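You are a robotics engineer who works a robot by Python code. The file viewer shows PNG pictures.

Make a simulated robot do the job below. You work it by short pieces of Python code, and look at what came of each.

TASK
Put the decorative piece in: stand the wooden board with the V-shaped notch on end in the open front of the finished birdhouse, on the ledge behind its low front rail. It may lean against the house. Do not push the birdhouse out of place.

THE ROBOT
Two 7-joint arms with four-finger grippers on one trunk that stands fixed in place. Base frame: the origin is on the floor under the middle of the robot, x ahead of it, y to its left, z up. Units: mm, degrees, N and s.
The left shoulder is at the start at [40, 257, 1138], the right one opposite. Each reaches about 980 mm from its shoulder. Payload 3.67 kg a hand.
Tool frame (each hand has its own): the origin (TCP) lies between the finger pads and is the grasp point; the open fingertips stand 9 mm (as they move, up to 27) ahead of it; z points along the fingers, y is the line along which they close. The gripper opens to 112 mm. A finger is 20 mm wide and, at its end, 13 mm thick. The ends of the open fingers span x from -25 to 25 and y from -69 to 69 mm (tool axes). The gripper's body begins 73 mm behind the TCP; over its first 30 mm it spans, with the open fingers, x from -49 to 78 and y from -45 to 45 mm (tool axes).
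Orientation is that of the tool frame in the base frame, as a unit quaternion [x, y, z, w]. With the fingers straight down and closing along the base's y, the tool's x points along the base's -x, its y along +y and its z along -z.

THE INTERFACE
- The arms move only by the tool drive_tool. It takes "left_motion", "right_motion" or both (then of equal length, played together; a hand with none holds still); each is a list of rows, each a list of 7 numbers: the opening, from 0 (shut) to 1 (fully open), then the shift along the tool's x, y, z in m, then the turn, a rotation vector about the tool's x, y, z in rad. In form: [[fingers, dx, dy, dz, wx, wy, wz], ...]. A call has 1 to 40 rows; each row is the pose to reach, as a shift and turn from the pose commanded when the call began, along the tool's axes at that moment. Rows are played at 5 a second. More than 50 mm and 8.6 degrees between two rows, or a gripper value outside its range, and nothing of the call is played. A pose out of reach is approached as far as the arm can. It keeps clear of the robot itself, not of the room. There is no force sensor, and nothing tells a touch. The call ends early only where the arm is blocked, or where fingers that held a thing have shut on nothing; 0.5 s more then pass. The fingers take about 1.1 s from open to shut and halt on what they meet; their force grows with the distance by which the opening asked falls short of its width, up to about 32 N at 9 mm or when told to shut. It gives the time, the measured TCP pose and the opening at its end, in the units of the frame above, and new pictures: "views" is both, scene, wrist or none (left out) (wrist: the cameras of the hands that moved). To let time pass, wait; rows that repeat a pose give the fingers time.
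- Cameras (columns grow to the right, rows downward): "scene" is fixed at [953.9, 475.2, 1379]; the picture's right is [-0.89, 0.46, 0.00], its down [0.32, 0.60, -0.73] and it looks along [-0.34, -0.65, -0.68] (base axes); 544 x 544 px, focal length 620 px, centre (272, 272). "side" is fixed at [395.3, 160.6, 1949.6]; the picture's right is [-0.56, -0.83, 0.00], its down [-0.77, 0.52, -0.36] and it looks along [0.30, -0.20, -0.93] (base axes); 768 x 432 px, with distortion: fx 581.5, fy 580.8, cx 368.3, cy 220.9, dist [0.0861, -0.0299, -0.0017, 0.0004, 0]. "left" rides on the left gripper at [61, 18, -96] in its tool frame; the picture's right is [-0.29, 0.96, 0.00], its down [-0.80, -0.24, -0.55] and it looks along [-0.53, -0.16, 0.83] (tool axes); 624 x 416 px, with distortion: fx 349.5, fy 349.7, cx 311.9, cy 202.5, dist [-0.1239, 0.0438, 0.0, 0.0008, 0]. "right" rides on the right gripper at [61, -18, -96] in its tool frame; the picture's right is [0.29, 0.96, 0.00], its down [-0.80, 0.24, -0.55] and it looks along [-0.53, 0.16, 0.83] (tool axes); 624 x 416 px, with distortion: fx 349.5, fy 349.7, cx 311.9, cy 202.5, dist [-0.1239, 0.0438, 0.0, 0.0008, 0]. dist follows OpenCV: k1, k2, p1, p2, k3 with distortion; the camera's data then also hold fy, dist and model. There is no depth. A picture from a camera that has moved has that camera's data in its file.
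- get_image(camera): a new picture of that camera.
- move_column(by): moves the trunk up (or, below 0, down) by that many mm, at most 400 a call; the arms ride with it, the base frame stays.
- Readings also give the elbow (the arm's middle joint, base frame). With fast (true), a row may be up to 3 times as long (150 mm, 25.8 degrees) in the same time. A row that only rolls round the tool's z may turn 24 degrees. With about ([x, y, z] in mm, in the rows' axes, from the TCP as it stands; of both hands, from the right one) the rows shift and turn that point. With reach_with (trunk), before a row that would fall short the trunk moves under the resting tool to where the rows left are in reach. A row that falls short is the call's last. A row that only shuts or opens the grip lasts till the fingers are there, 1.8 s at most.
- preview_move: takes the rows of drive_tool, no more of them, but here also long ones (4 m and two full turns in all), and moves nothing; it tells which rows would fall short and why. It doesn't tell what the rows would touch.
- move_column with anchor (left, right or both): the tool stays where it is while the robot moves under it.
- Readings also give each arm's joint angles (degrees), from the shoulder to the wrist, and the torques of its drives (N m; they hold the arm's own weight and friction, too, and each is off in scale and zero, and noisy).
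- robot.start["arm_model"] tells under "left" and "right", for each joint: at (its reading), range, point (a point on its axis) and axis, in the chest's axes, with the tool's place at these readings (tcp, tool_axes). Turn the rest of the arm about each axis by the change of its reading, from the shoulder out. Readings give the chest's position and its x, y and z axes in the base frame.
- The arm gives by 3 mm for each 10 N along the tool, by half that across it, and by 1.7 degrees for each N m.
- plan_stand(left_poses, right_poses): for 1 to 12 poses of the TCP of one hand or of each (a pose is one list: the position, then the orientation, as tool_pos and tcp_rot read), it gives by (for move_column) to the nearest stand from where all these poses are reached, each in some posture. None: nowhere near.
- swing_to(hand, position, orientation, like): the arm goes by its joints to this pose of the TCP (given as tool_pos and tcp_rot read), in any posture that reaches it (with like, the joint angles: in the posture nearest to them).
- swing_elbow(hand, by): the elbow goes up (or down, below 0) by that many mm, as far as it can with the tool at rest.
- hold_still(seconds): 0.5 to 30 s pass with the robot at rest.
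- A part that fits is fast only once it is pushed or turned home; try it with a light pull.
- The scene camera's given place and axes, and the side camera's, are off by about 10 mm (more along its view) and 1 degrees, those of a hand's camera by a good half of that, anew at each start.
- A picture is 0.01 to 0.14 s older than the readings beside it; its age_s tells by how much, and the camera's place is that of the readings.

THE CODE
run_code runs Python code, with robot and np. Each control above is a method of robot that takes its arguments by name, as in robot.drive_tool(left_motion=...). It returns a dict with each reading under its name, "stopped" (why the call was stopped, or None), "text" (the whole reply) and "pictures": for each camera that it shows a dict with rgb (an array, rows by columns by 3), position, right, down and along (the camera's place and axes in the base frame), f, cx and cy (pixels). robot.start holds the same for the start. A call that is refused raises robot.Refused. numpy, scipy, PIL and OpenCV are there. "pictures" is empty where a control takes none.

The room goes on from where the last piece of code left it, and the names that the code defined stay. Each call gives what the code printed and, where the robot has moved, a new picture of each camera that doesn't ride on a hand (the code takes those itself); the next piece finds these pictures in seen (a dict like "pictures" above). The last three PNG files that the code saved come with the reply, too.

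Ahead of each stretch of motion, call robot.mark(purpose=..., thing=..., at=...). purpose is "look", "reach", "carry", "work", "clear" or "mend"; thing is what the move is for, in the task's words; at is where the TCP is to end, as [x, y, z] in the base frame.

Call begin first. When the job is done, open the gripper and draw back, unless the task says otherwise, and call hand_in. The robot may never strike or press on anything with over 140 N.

Request:
begin()

```text
The code runs in /workdir/runs/start0.
t: 0.0
left_tool_pos: [570.9, 128.5, 967.1]
left_tcp_rot: [0.0, 1.0, 0.0, 0.0]
left_finger_gap: 111.9
left_joint angles: [81.0, 37.1, -71.5, 97.8, -95.8, 103.7, -121.2]
left_joint torques: [17.35, 0.69, 12.89, 3.21, -0.63, -0.33, -0.16]
left_elbow: [338.3, 443.0, 1099.1]
right_tool_pos: [518.7, -273.8, 1006.9]
right_tcp_rot: [0.001, 1.0, -0.001, -0.001]
right_finger_gap: 112.0
right_joint angles: [67.6, 55.4, -50.2, 110.7, -95.1, 113.7, -130.3]
right_joint torques: [20.87, 4.19, 10.58, 2.09, 0.01, -0.06, -0.06]
right_elbow: [250.1, -532.9, 1074.2]
trunk travel left (down, up): [-258.0, 256.0]
chest position: [5.5, -0.9, 1136.6]
chest axes: [[1.0, 0.0, -0.0048], [0.0, 1.0, 0.0006], [0.0048, -0.0006, 1.0]]
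at 0 s; pictures: scene, side
```

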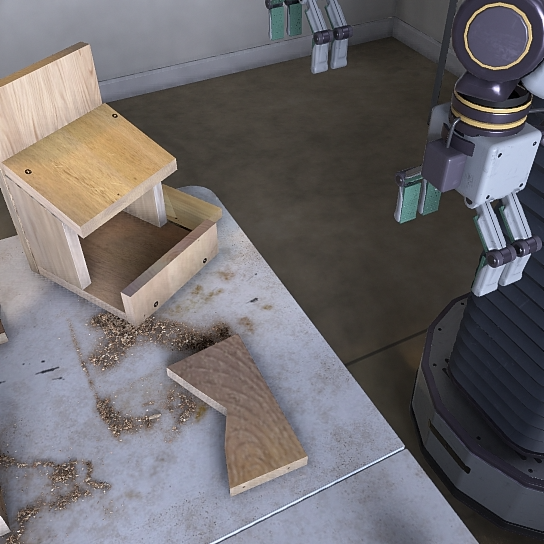

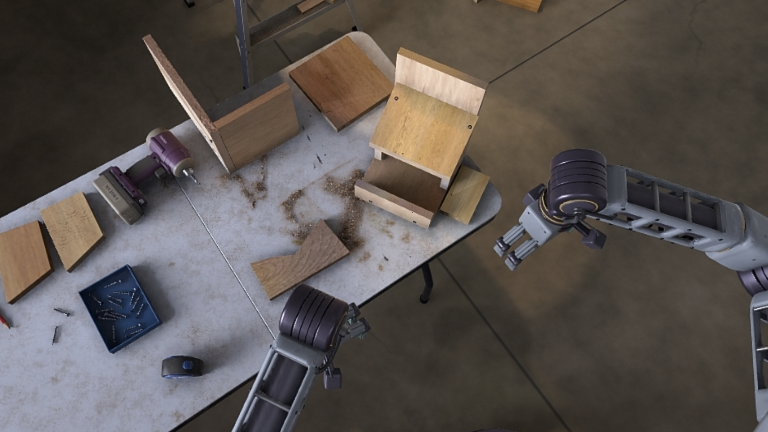

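```python
from PIL import Image
import cv2, os
print(robot.start.keys())
print(robot.start['arm_model'])
P={}
for c in ['scene','side','left','right']:
    r=robot.get_image(camera=c)
    P[c]=r['pictures'][c]
    print(c,{k:v for k,v in P[c].items() if k!='rgb'})
    Image.fromarray(P[c]['rgb']).save(f'{c}0.png')
print(os.getcwd())
def crop(p,box,s,name):
    im=Image.fromarray(p['rgb'] if isinstance(p,dict) else p).crop(box)
    im=im.resize((im.width*s,im.height*s),Image.BICUBIC); im.save(name)
crop(P['scene'],(0,20,280,350),4,'a.png')
```

```text
dict_keys(['stopped', 'text', 't', 'left_tool_pos', 'left_tcp_rot', 'left_finger_gap', 'left_joint angles', 'left_joint torques', 'left_elbow', 'right_tool_pos', 'right_tcp_rot', 'right_finger_gap', 'right_joint angles', 'right_joint torques', 'right_elbow', 'trunk travel left (down, up)', 'chest position', 'chest axes', 'pictures', 'arm_model'])
{'left': {'at': [80.96, 37.14, -71.48, 97.79, -95.8, 103.69, -121.25], 'range': [[-66.0, 170.0], [-23.0, 147.0], [-147.0, 147.0], [2.0, 144.0], [-164.0, 164.0], [-115.0, 115.0], [-172.0, 172.0]], 'point': [[34.5, 181.8, 1.0], [34.5, 257.2, 0.9], [117.6, 320.9, -11.9], [331.3, 445.0, -34.5], [423.4, 354.8, -6.5], [559.7, 129.1, 59.1], [560.2, 129.1, 4.1]], 'axis': [[0.0, -1.0, 0.0006], [0.1524, 0.0006, 0.9883], [-0.7879, -0.6036, 0.1218], [0.0451, -0.2539, -0.9662], [-0.5016, 0.8306, -0.2417], [0.8549, 0.5187, 0.0082], [-0.0097, 0.0001, 1.0]], 'slides': [False, False, False, False, False, False, False], 'tcp': [561.8, 129.1, -162.4], 'tool_axes': [[-1.0, 0.0001, -0.0097], [0.0001, 1.0, -0.0001], [0.0097, -0.0001, -1.0]]}, 'right': {'at': [67.6, 55.39, -50.2, 110.67, -95.11, 113.73, -130.26], 'range': [[-66.0, 170.0], [-23.0, 147.0], [-147.0, 147.0], [2.0, 144.0], [-164.0, 164.0], [-115.0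, 115.0], [-172.0, 172.0]], 'point': [[34.5, -180.4, 1.2], [34.5, -255.8, 1.2], [90.0, -342.6, -21.3], [246.2, -531.0, -62.3], [346.7, -461.6, -12.6], [506.4, -271.7, 98.0], [506.9, -271.7, 43.0]], 'axis': [[0.0, -1.0, 0.0006], [-0.3766, -0.0006, -0.9264], [0.5262, -0.8232, -0.2134], [-0.1988, -0.3631, 0.9103], [0.5879, 0.699, 0.4072], [-0.7633, 0.646, -0.007], [0.0087, -0.0005, -1.0]], 'slides': [False, False, False, False, False, False, False], 'tcp': [508.4, -271.8, -123.5], 'tool_axes': [[-1.0, -0.0002, -0.0087], [-0.0002, 1.0, -0.0005], [0.0087, -0.0005, -1.0]]}}
scene {'position': array([ 953.9,  475.2, 1379. ]), 'right': array([-0.8856,  0.4645,  0.    ]), 'down': array([ 0.3163,  0.603 , -0.7323]), 'along': array([-0.3402, -0.6485, -0.6809]), 'f': 619.5, 'cx': 272.0, 'cy': 272.0, 'age_s': 0.047}
side {'position': array([ 395.3,  160.6, 1949.6]), 'right': array([-0.5576, -0.8301,  0.    ]), 'down': array([-0.7736,  0.5196, -0.3628]), 'along': array([ 0.3011, -0.2023, -0.9319]), 'f': 581.5, 'cx': 368.3, 'cy': 220.9, 'fy': 580.8, 'dist': array([ 0.0861, -0.0299, -0.0017,  0.0004,  0.    ]), 'model': 'radial', 'age_s': 0.015}
left {'position': array([ 510.1,  146.5, 1064. ]), 'right': array([0.2888, 0.9574, 0.0013]), 'down': array([ 0.7967, -0.241 ,  0.5542]), 'along': array([ 0.531 , -0.159 , -0.8324]), 'f': 349.5, 'cx': 311.9, 'cy': 202.5, 'fy': 349.7, 'dist': array([-0.1239,  0.0438,  0.    ,  0.0008,  0.    ]), 'model': 'radial', 'age_s': 0.03}
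right {'position': array([ 457.8, -292.9, 1102.8]), 'right': array([-0.2877,  0.9577,  0.0013]), 'down': array([0.7985, 0.2391, 0.5525]), 'along': array([ 0.5288,  0.1599, -0.8335]), 'f': 349.5, 'cx': 311.9, 'cy': 202.5, 'fy': 349.7, 'dist': array([-0.1239,  0.0438,  0.    ,  0.0008,  0.    ]), 'model': 'radial', 'age_s': 0.028}
/workdir/runs/start0
at 0 s; pictures: left0.png, right0.png, a.png
```

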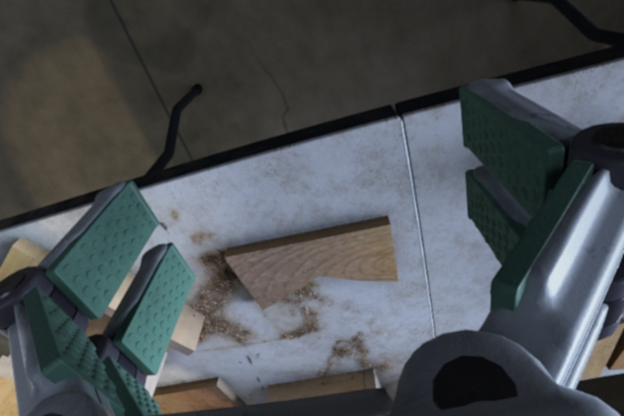

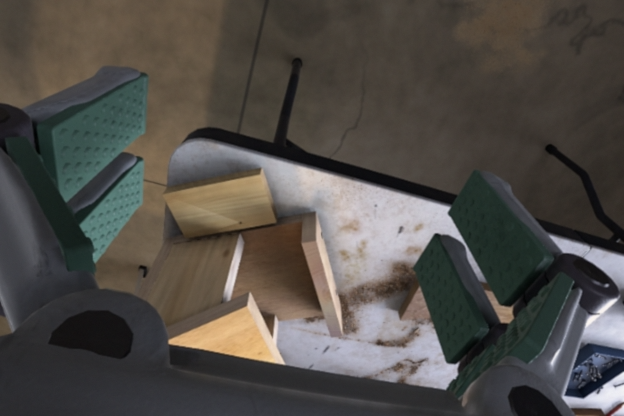

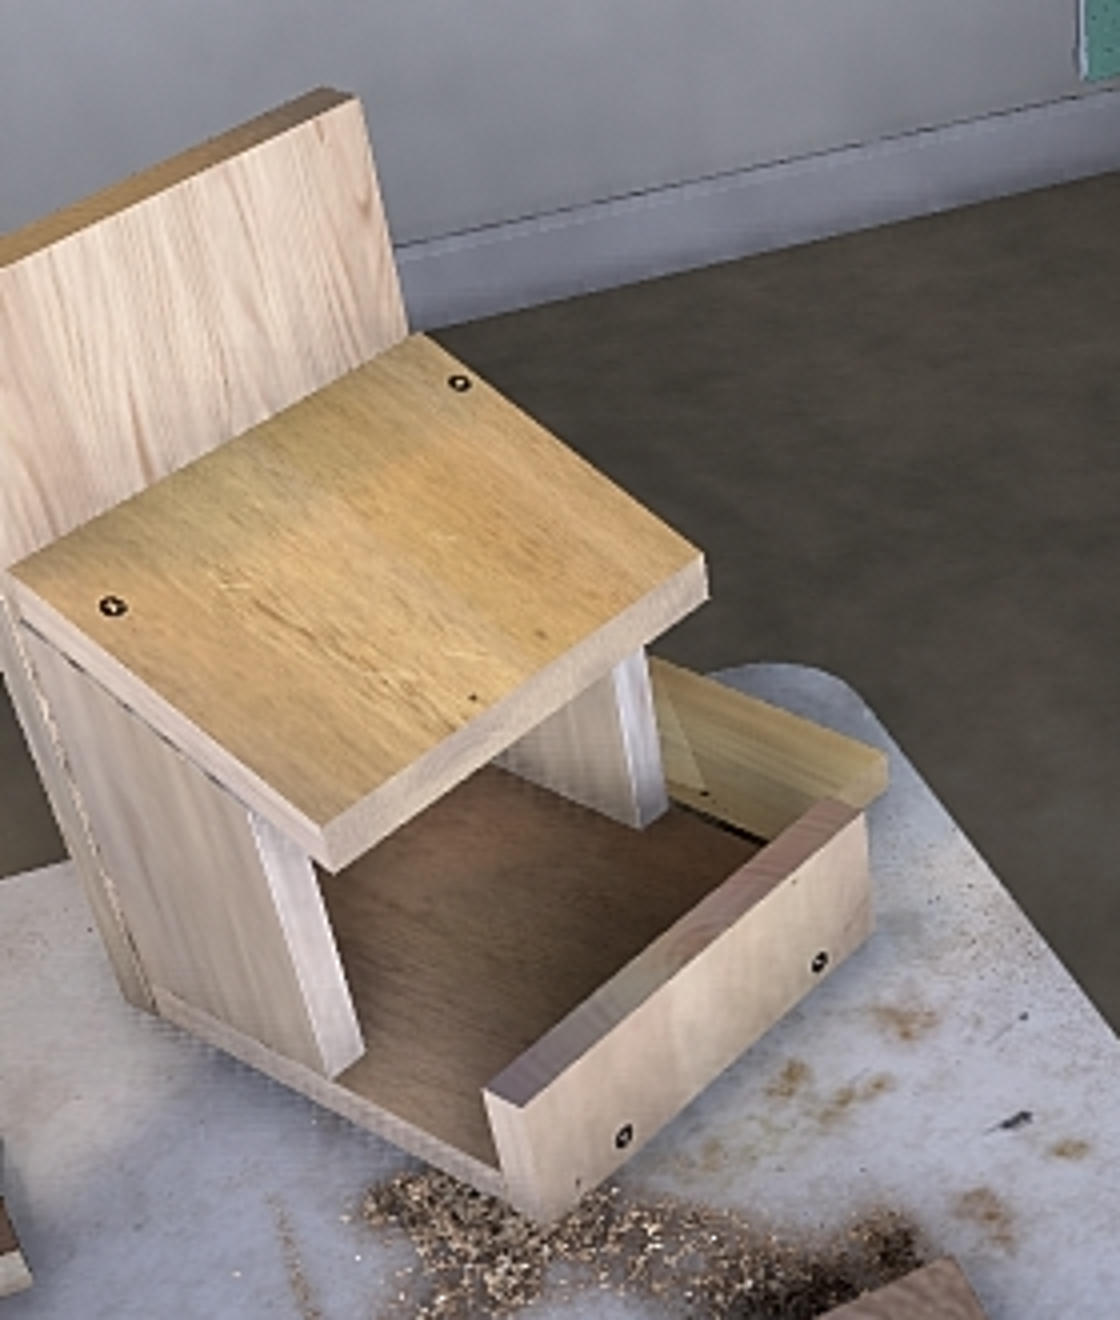

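```python
crop(P['scene'],(150,320,330,510),6,'a.png')
crop(P['side'],(340,30,510,240),6,'b.png')
crop(P['side'],(235,200,375,320),8,'c.png')
```

```text
at 0 s; pictures: a.png, b.png, c.png
```

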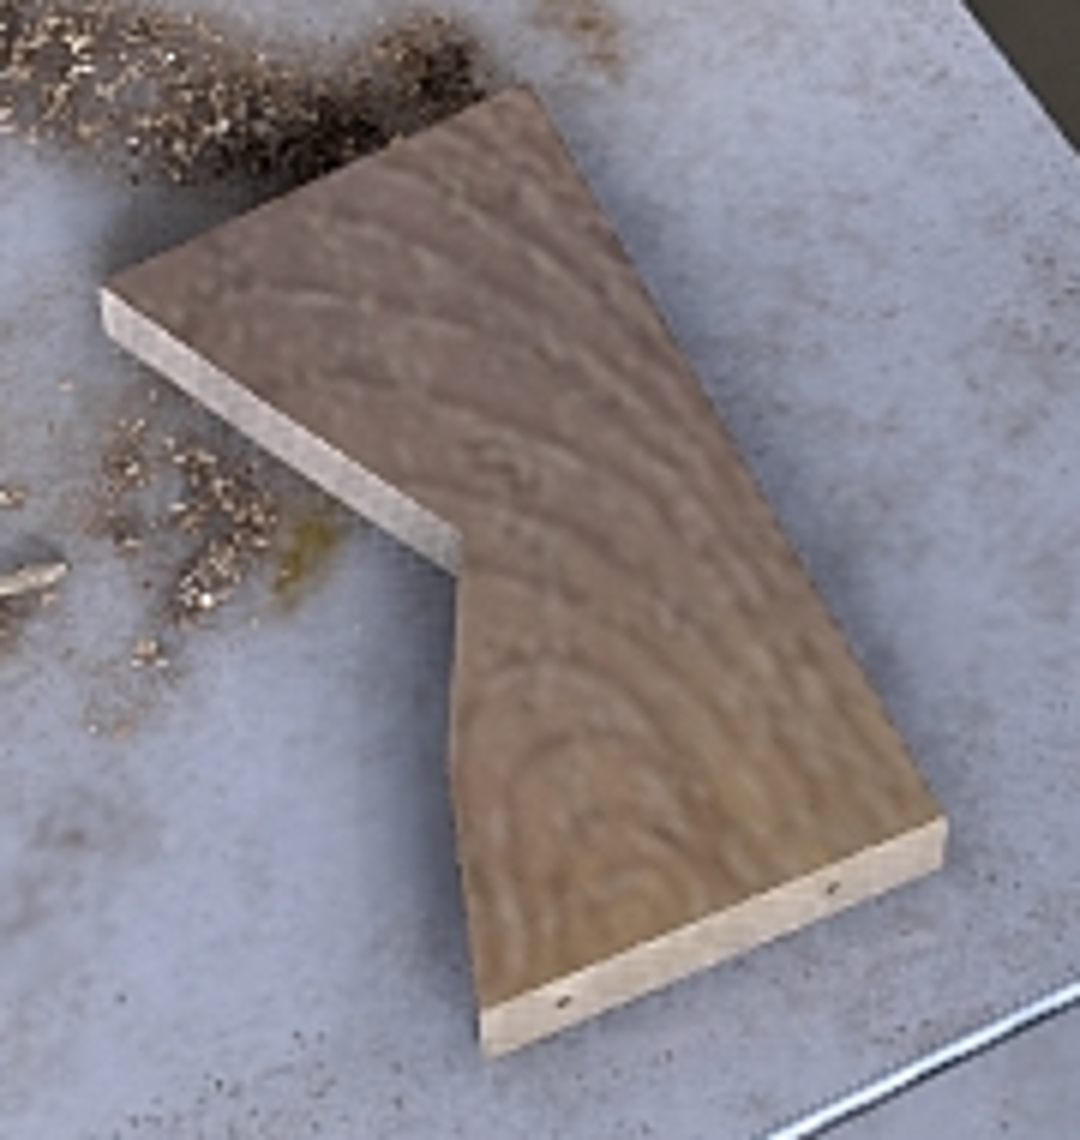

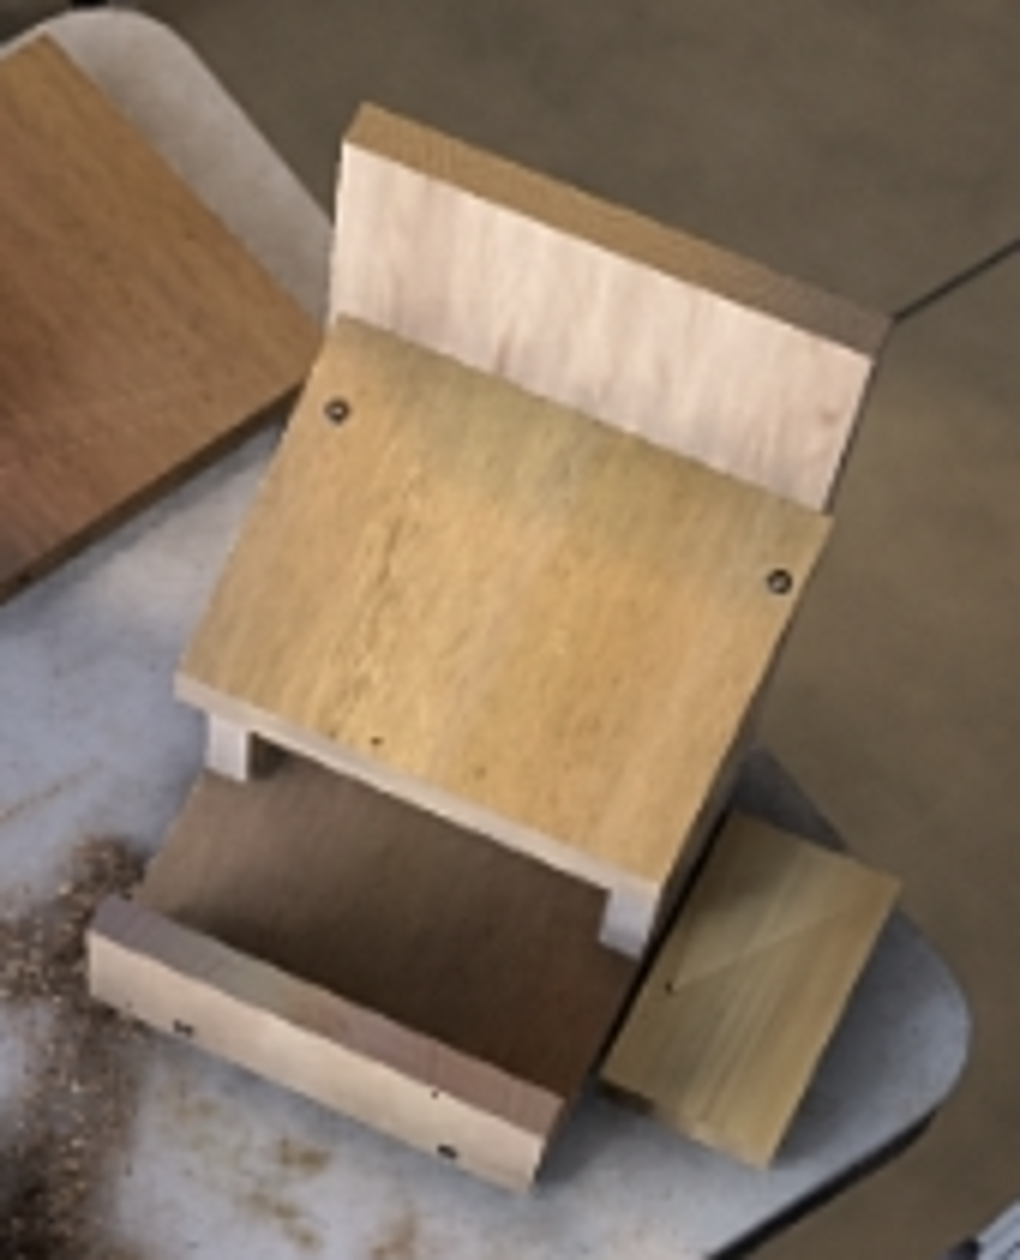

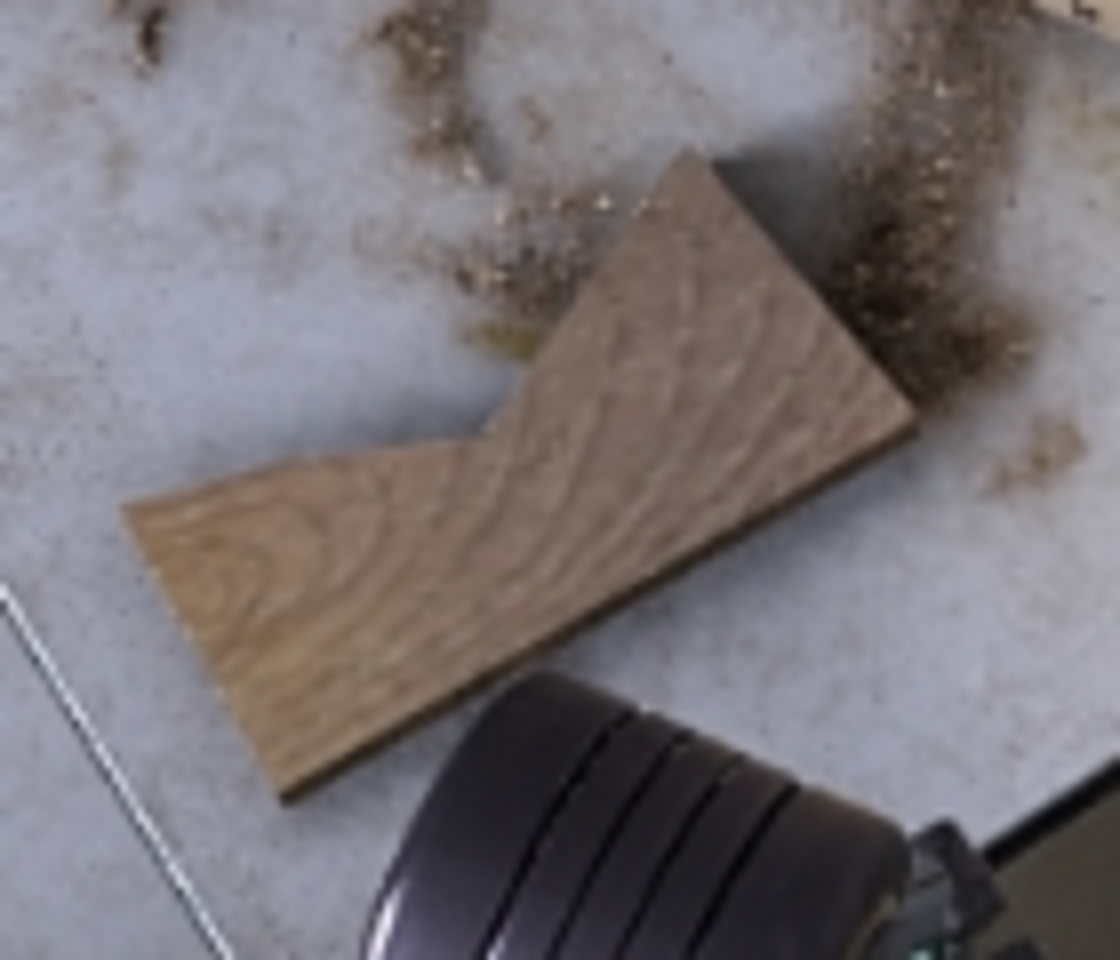

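```python
crop(P['left'],(200,190,420,330),5,'a.png')
crop(P['right'],(130,150,370,380),5,'b.png')
```

```text
at 0 s; pictures: a.png, b.png
```

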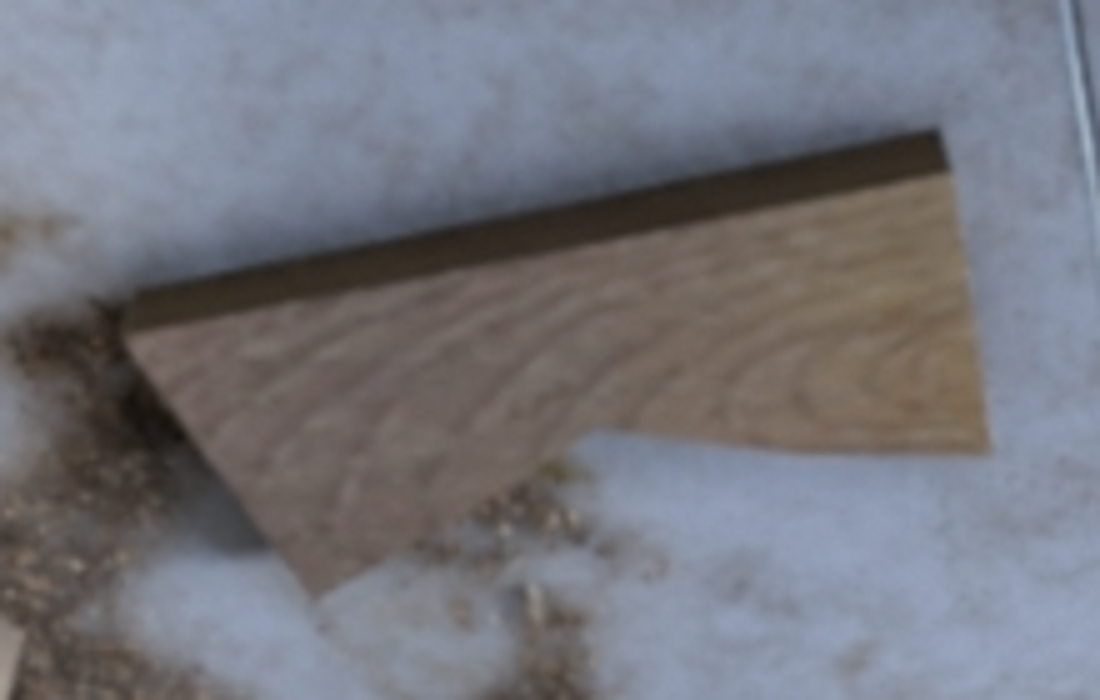

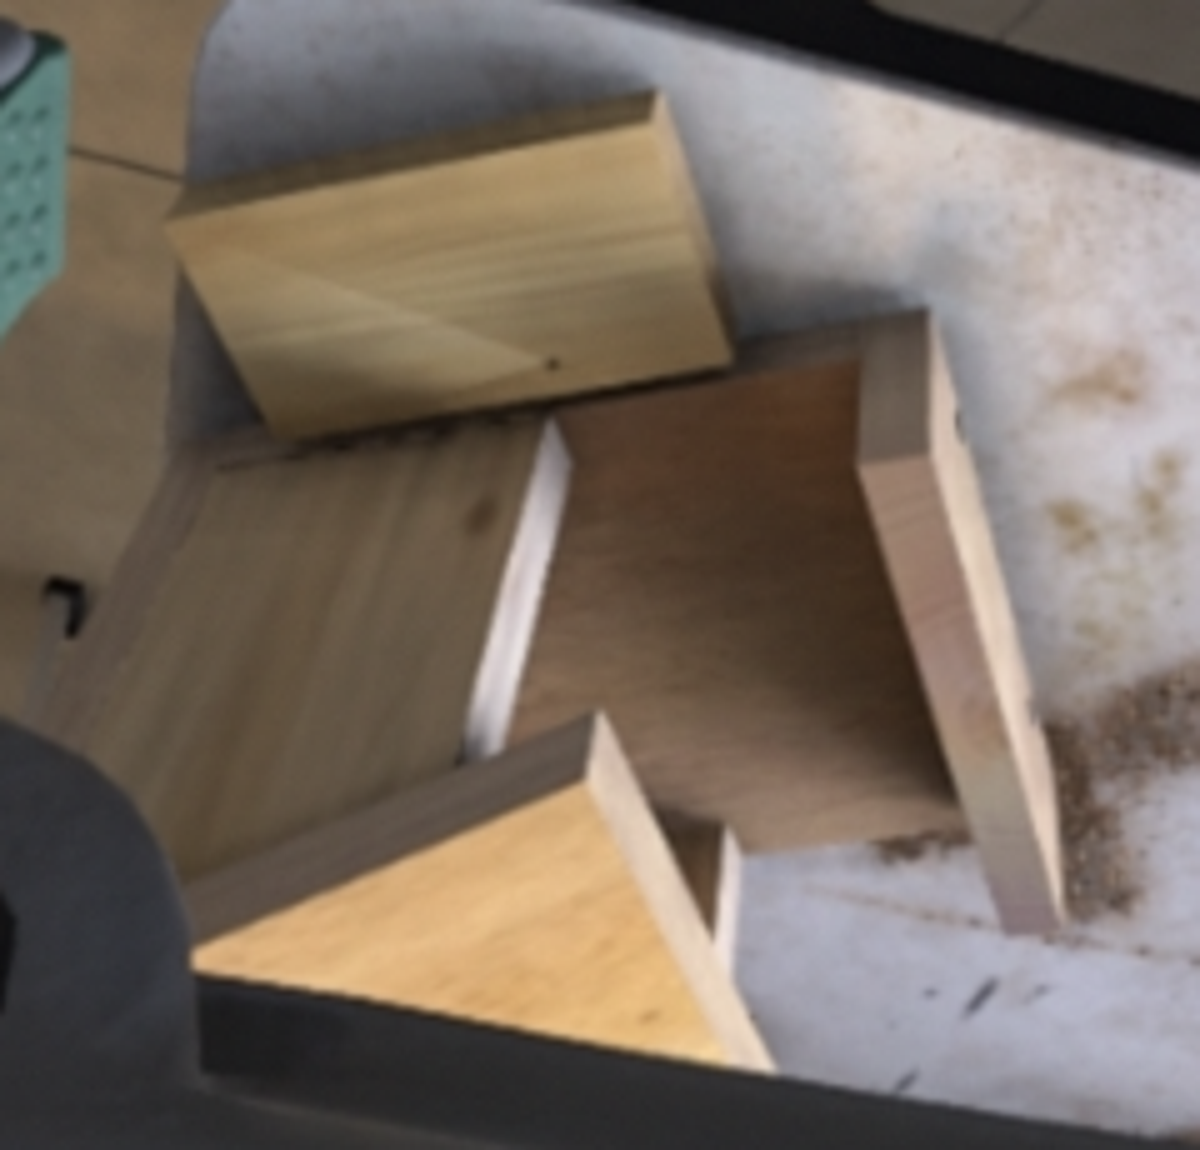

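```python
from scipy.spatial.transform import Rotation as Rot
from scipy.optimize import least_squares
np.set_printoptions(precision=1,suppress=True,linewidth=160)
def camR(p):
    M=np.array([p['right'],p['down'],p['along']]).T
    u,s,vt=np.linalg.svd(M); return u@vt
def proj(p,X,d=np.zeros(6)):
    R0=camR(p); R=R0@Rot.from_rotvec(d[3:]).as_matrix()
    c=(np.atleast_2d(X)-(p['position']+R0@d[:3]))@R
    x=c[:,0]/c[:,2]; y=c[:,1]/c[:,2]
    if 'dist' in p:
        k1,k2,p1,p2,k3=p['dist']; r2=x*x+y*y; f=1+k1*r2+k2*r2**2
        x,y=x*f+2*p1*x*y+p2*(r2+2*x*x), y*f+p1*(r2+2*y*y)+2*p2*x*y
    return np.stack([p['f']*x+p['cx'],p.get('fy',p['f'])*y+p['cy']],1)
sb=lambda x,y:('scene',(x/6+150,y/6+320))
db=lambda x,y:('side',(x/8+235,y/8+200))
lb=lambda x,y:('left',(x/5+200,y/5+190))
sh=lambda x,y:('scene',(x/4,y/4+20))
dh=lambda x,y:('side',(x/6+340,y/6+30))
rh=lambda x,y:('right',(x/5+130,y/5+150))
OBS={
'A':[sb(946,818),db(280,793),lb(950,172)],
'B':[sb(482,1013),db(121,510),lb(990,455)],
'C':[sb(450,765),db(290,461),lb(790,452)],
'D':[sb(462,533),db(490,432),lb(596,431)],
'E':[sb(102,287),db(692,146),lb(316,598)],
'F':[sb(526,85),db(915,411),lb(125,335)],
'Ab':[sb(943,862),db(283,806),lb(939,128)],
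'Fb':[db(917,428),lb(135,293)],
'R1':[sh(323,828),dh(178,672)],
'R2':[sh(702,551),dh(660,888),rh(585,781)],
'R1b':[sh(333,872),dh(176,695)],
'R2b':[sh(708,595),rh(598,711)],
'R3':[sh(6,571),dh(338,316)],
'R4':[sh(421,332),dh(832,516)],
'S1':[sh(112,606),dh(337,411)],
'S2':[sh(459,383),dh(779,581)],
'K1':[sh(357,97),dh(872,358)],
'K2':[sh(325,86),dh(892,319)],
'rFL':[sh(522,1105),dh(88,932),rh(1062,932)],
'rBL':[sh(483,1089),dh(107,895),rh(1003,932)],
'rFR':[sh(864,811),dh(545,1139),rh(931,455)],
'rBR':[sh(830,797),dh(563,1100),rh(860,465)],
'rFRb':[sh(873,930),dh(530,1192),rh(930,310)],
'rFLb':[sh(545,1228),dh(92,995)],
'rs1':[sh(624,1136),dh(183,1027)],
'rs2':[sh(820,962),dh(447,1152)],
'wLo':[sh(331,1078),dh(207,768),rh(745,855)],
'wLi':[sh(364,1052),dh(247,781),rh(725,822)],
'wRi':[sh(640,829),dh(600,942),rh(571,462)],
'wRo':[sh(667,806),dh(640,958),rh(553,415)],
}
cams=['scene','side','left','right']
def BA(OBS,P,camof=lambda c:c):
    names=list(OBS)
    def unpack(v): return {c:v[6*i:6*i+6] for i,c in enumerate(cams)},{n:v[24+3*i:27+3*i] for i,n in enumerate(names)}
    def res(v):
        D,X=unpack(v); r=[]
        for n in names:
            for c,uv in OBS[n]: r+=list((proj(P[c],X[n],D[camof(c)])[0]-uv)/0.5)
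        for c in cams:
            k=1 if c in('scene','side') else 0.55
            r+=list(D[c]/(k*np.array([6,6,9,.011,.011,.011])))
        return np.array(r)
    v0=np.concatenate([np.zeros(24)]+[[650,0,780]]*len(names))
    s=least_squares(res,v0,x_scale='jac',loss='soft_l1',f_scale=2)
    D,X=unpack(s.x)
    for c in cams: print(c,D[c][:3],np.degrees(D[c][3:]).round(2))
    for n in names: print(n,X[n],[ (c,round(float(np.linalg.norm(proj(P[c],X[n],D[camof(c)])[0]-uv)),1)) for c,uv in OBS[n]])
    return D,X
D,X=BA(OBS,P)
```

```text
scene [-7.8 -1.1 12.3] [-0.4 -0.3 -0.2]
side [ 1.8 -4.4 -8.6] [0.3 0.1 0.3]
left [ 0.6 -0.6  1.5] [ 0.2  0.  -0.2]
right [ 2.9 -0.6 -1.3] [-0.2 -0.1 -0.4]
A [758.2 163.3 754.7] [('scene', 0.1), ('side', 0.3), ('left', 0.1)]
B [849.8 158.7 754.8] [('scene', 0.1), ('side', 0.4), ('left', 0.2)]
C [834.6 111.2 754.2] [('scene', 0.0), ('side', 1.4), ('left', 0.6)]
D [812.   66.2 755.3] [('scene', 0.2), ('side', 0.5), ('left', 0.2)]
E [853.2 -24.3 753.8] [('scene', 0.1), ('side', 0.7), ('left', 0.3)]
F [751.6 -33.6 753.7] [('scene', 0.2), ('side', 0.4), ('left', 0.2)]
Ab [758.2 163.7 738.9] [('scene', 0.3), ('side', 0.4), ('left', 0.3)]
Fb [752.8 -34.9 736.5] [('side', 0.3), ('left', 0.1)]
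R1 [ 893.1 -182.9  880.2] [('scene', 0.1), ('side', 0.2)]
R2 [ 732.  -273.1  881.6] [('scene', 0.2), ('side', 0.8), ('right', 0.2)]
R1b [ 893.7 -182.5  862.8] [('scene', 0.1), ('side', 0.2)]
R2b [ 732.2 -273.2  863.3] [('scene', 0.2), ('right', 0.1)]
R3 [ 955.5 -292.3  930. ] [('scene', 0.1), ('side', 0.3)]
R4 [ 793.9 -383.2  930.8] [('scene', 0.2), ('side', 0.4)]
S1 [ 929.  -274.   919.5] [('scene', 0.0), ('side', 0.0)]
S2 [ 788.5 -358.6  920.8] [('scene', 0.0), ('side', 0.0)]
K1 [ 798.8 -382.7 1019.2] [('scene', 0.1), ('side', 0.2)]
K2 [ 806.3 -396.5 1019.4] [('scene', 0.0), ('side', 0.0)]
rFL [ 861.7 -121.7  797. ] [('scene', 0.1), ('side', 0.3), ('right', 0.2)]
rBL [ 870.5 -136.8  794.6] [('scene', 0.2), ('side', 0.3), ('right', 0.1)]
rFR [ 701.8 -211.7  795.5] [('scene', 0.1), ('side', 0.2), ('right', 0.1)]
rBR [ 709.8 -226.2  795. ] [('scene', 0.3), ('side', 0.1), ('right', 0.2)]
rFRb [ 702.3 -211.7  737.3] [('scene', 0.2), ('side', 0.6), ('right', 0.2)]
rFLb [ 863.  -123.   736.4] [('scene', 0.2), ('side', 0.3)]
rs1 [ 827.1 -140.6  748.3] [('scene', 0.1), ('side', 0.2)]
rs2 [ 730.8 -194.3  746.2] [('scene', 0.0), ('side', 0.0)]
wLo [ 910.3 -208.4  754.6] [('scene', 0.2), ('side', 0.0), ('right', 0.3)]
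wLi [ 896.7 -217.8  753.7] [('scene', 0.3), ('side', 0.4), ('right', 0.1)]
wRi [ 765.9 -290.5  753.7] [('scene', 0.2), ('side', 0.2), ('right', 0.1)]
wRo [ 751.5 -298.2  754.3] [('scene', 0.4), ('side', 0.1), ('right', 0.4)]
at 0 s; pictures: none, as the robot has not moved
```

```python
AM=robot.start['arm_model']
def fk(q,side='left',full=False):
    m=AM[side]; R=np.eye(3); t=np.zeros(3); pts=[]
    for i in range(7):
        a=np.array(m['axis'][i]); a/=np.linalg.norm(a); p=np.array(m['point'][i])
        pts.append(R@p+t)
        Ri=Rot.from_rotvec(a*np.radians(q[i]-m['at'][i])).as_matrix()
        t=R@(p-Ri@p)+t; R=R@Ri
    T=np.array(m['tool_axes']).T
    if full: return R@np.array(m['tcp'])+t,R@T,np.array(pts)
    return R@np.array(m['tcp'])+t,R@T
q=np.array(AM['left']['at'])
for e in [2,10,20,30,40,50,60]:
    qq=q.copy(); qq[3]=e; _,_,pts=fk(qq,full=True); print(e,np.linalg.norm(pts[5]-pts[1]))
unit=lambda v:np.array(v,float)/np.linalg.norm(v)
L=X['F']-X['A']; L[2]=0; L=unit(L); W=np.cross([0,0,1],L)
print(L.round(3).tolist(),W.round(3).tolist())
for n in 'ABCDEF': print(n,(X[n]-X['A'])@L,(X[n]-X['A'])@W)
u=unit((X['rFL']-X['rFR']+X['rBL']-X['rBR']+X['R1']-X['R2']+X['R3']-X['R4'])*[1,1,0]); nn=np.cross([0,0,1],u)
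O=(X['rBR']+X['rBL'])/2; O[2]=754
print(u.tolist(),nn.tolist(),O)
for k in X: print(k,np.array([(X[k]-O)@u,(X[k]-O)@nn,X[k][2]-754]))
def RfromXZ(x,z):
    z=unit(z); x=unit(np.array(x)-z*(np.array(x)@z)); return np.array([x,np.cross(z,x),z]).T
def pose(p,R): return list(map(float,p))+list(map(float,Rot.from_matrix(R).as_quat()))
G=X['A']+L*95+W*34.5; G[2]=757
Rg=RfromXZ(L,[0,0,-1])
a=np.radians(12)
Rp=RfromXZ([0,0,1],-nn*np.cos(a)+np.array([0,0,-np.sin(a)])); Pp=O-nn*25+[0,0,98]
for ps in ([pose(G,Rg)],[pose(Pp,Rp)],[pose(G,Rg),pose(Pp,Rp)]):
    print(robot.plan_stand(left_poses=ps)['text'])
```

```text
2 752.1314457532123
10 753.9035280350336
20 750.9751210602082
30 742.3548148124902
40 728.1090466906232
50 708.3476983771643
60 683.2233960264412
[-0.034, -0.999, 0.0] [0.999, -0.034, 0.0]
A 0.0 0.0
B 1.4573907557811272 91.6626208858312
C 49.51313600651889 78.1449798048802
D 95.26175117769068 56.995716021744784
E 184.3205271874361 101.20811809201014
F 197.00109943831913 -1.764876313857303e-16
[0.8724390429948022, 0.4887229442724311, -0.0] [-0.4887229442724311, 0.8724390429948022, 0.0] [ 790.1 -181.5  754. ]
A [140.7 316.4   0.7]
B [218.3 267.7   0.8]
C [181.9 233.6   0.2]
D [140.1 205.4   1.3]
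E [131.8 106.3  -0.2]
F [ 38.7 147.9  -0.3]
Ab [140.8 316.8 -15.1]
Fb [ 39.1 146.1 -17.5]
R1 [ 89.1 -51.5 126.2]
R2 [-95.5 -51.4 127.6]
R1b [ 89.9 -51.5 108.8]
R2b [-95.4 -51.7 109.3]
R3 [  90.1 -177.5  176. ]
R4 [ -95.3 -177.7  176.8]
S1 [  76.  -148.6  165.5]
S2 [ -87.9 -153.7  166.8]
K1 [ -90.7 -179.8  265.2]
K2 [ -91.  -195.4  265.4]
rFL [91.6 17.2 43. ]
rBL [91.9 -0.3 40.6]
rFR [-91.9  16.8  41.5]
rBR [-91.9   0.3  41. ]
rFRb [-91.4  16.6 -16.7]
rFLb [ 92.2  15.5 -17.6]
rs1 [52.2 17.7 -5.7]
rs2 [-58.   17.9  -7.8]
wLo [ 91.7 -82.1   0.6]
wLi [ 75.2 -83.7  -0.3]
wRi [-74.4 -83.3  -0.3]
wRo [-90.7 -82.9   0.3]
by: None
by: -200.0
by: None
at 0 s; pictures: scene, side
```

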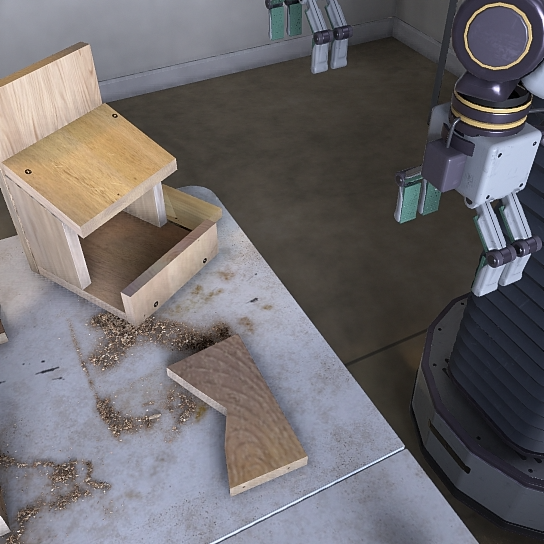

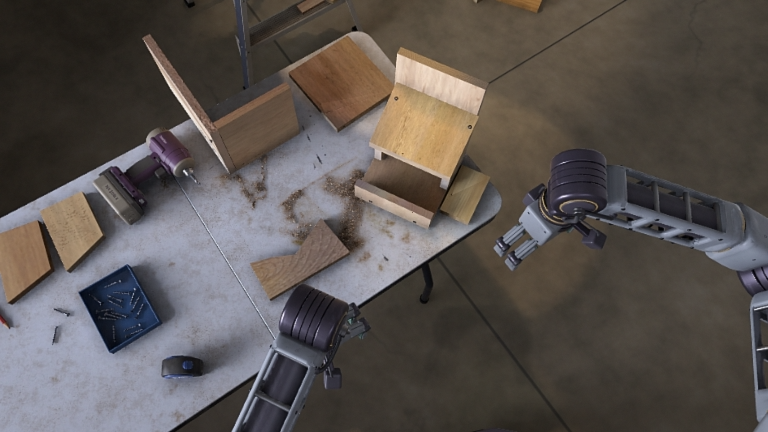

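```python
def overlay(p,pts,box,s,name,d=np.zeros(6),lines=None):
    im=Image.fromarray(p['rgb']).crop(box); im=np.array(im.resize((im.width*s,im.height*s),Image.BICUBIC))
    f=lambda q:(int(round((q[0]-box[0])*s)),int(round((q[1]-box[1])*s)))
    if len(pts):
        for q in proj(p,np.array(pts),d): cv2.circle(im,f(q),3,(255,0,0),-1)
    for ln in (lines or []):
        qs=proj(p,np.array(ln),d)
        for a,b in zip(qs[:-1],qs[1:]): cv2.line(im,f(a),f(b),(255,0,0),1)
    Image.fromarray(im).save(name)
def toolT(r,side='left'): return np.array(r[side+'_tool_pos'],float),Rot.from_quat(r[side+'_tcp_rot']).as_matrix()
tips=np.array([[x,y,9] for x in(-25,-5,5,25) for y in(-56,56)],float)
pl,Rl=toolT(robot.start); pr,Rr=toolT(robot.start,'right')
overlay(P['left'],tips@Rl.T+pl,(0,60,624,416),3,'a.png',D['left'])
tips2=np.array([[x,y,9] for x in(-25,-5,5,25) for y in(-56,56,69,-69)],float)
overlay(P['scene'],tips2@Rl.T+pl,(380,150,544,310),7,'b.png',D['scene'])
overlay(P['scene'],tips2@Rr.T+pr,(250,0,370,90),8,'c.png',D['scene'])
```

```text
at 0 s; pictures: a.png, b.png, c.png
```

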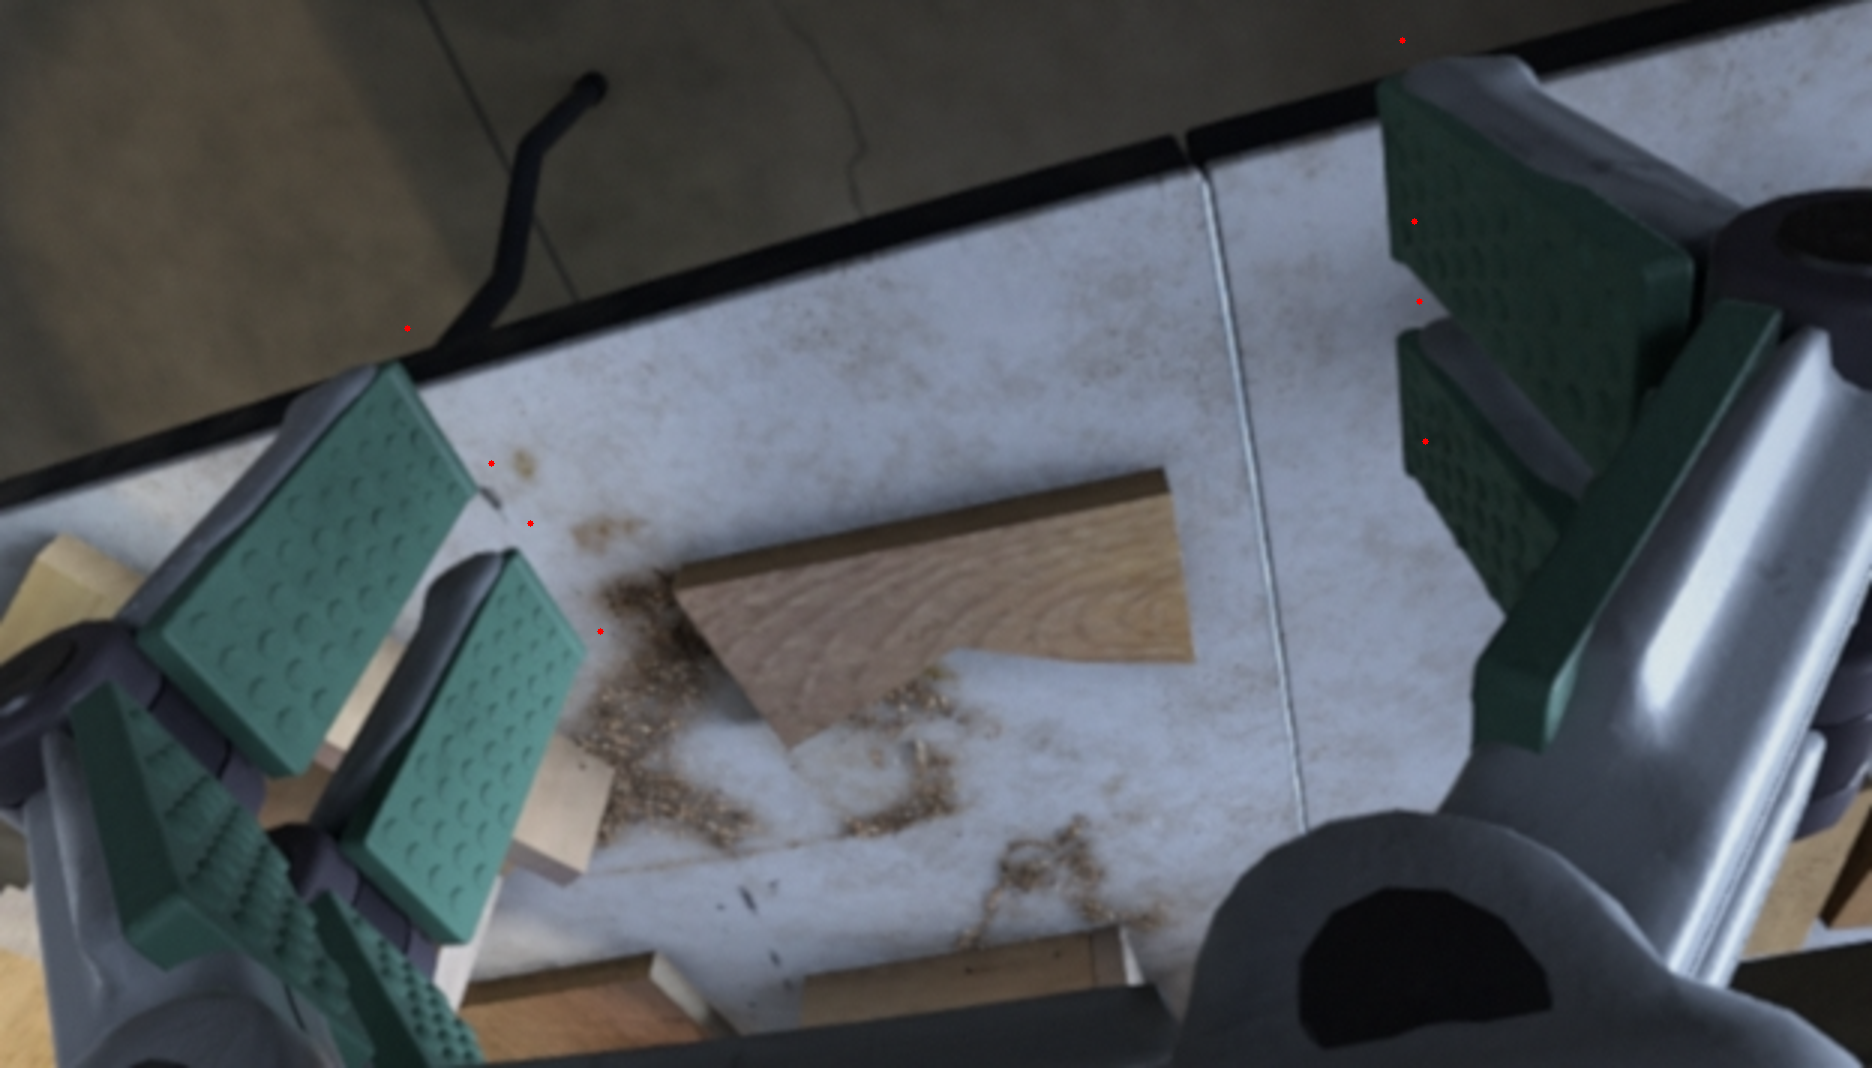

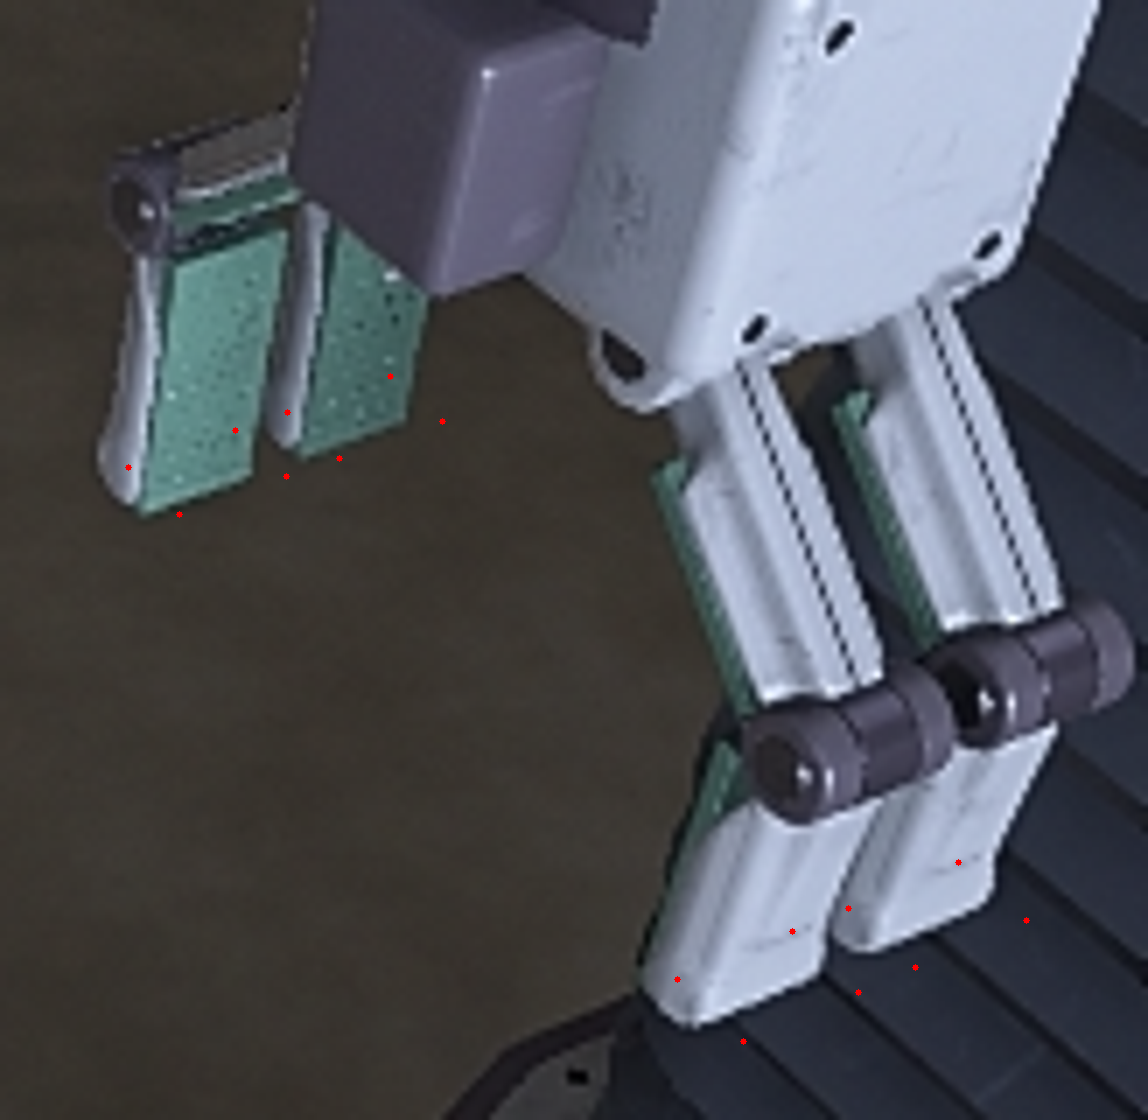

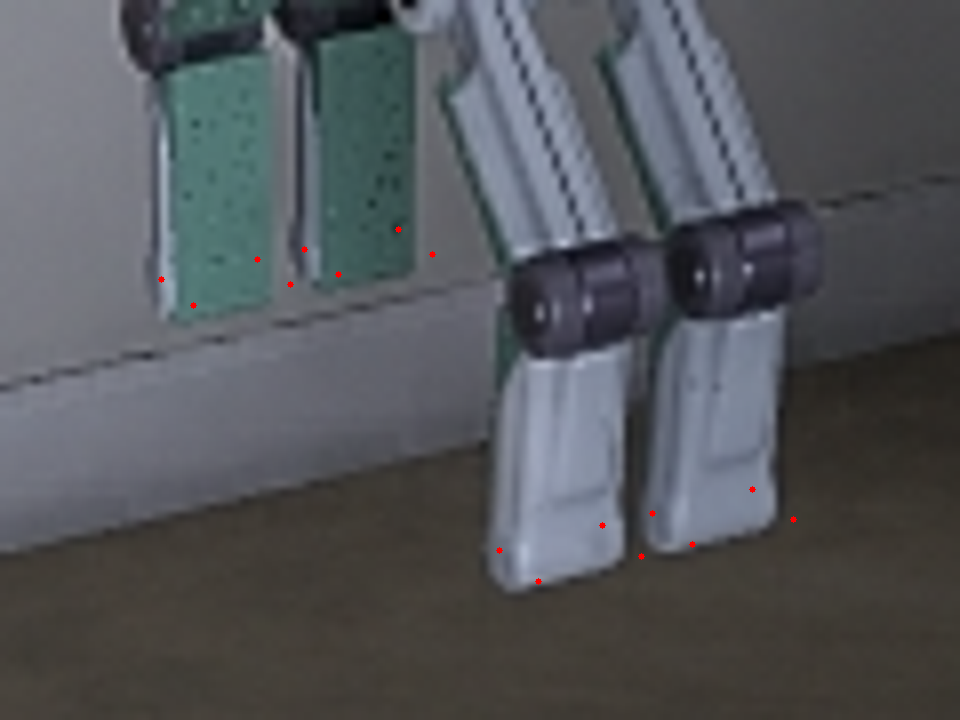

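```python
overlay(P['right'],tips@Rr.T+pr,(0,40,624,416),3,'a.png',D['right'])
overlay(P['side'],tips2@Rr.T+pr,(480,210,560,285),12,'b.png',D['side'])
```

```text
at 0 s; pictures: a.png, b.png
```

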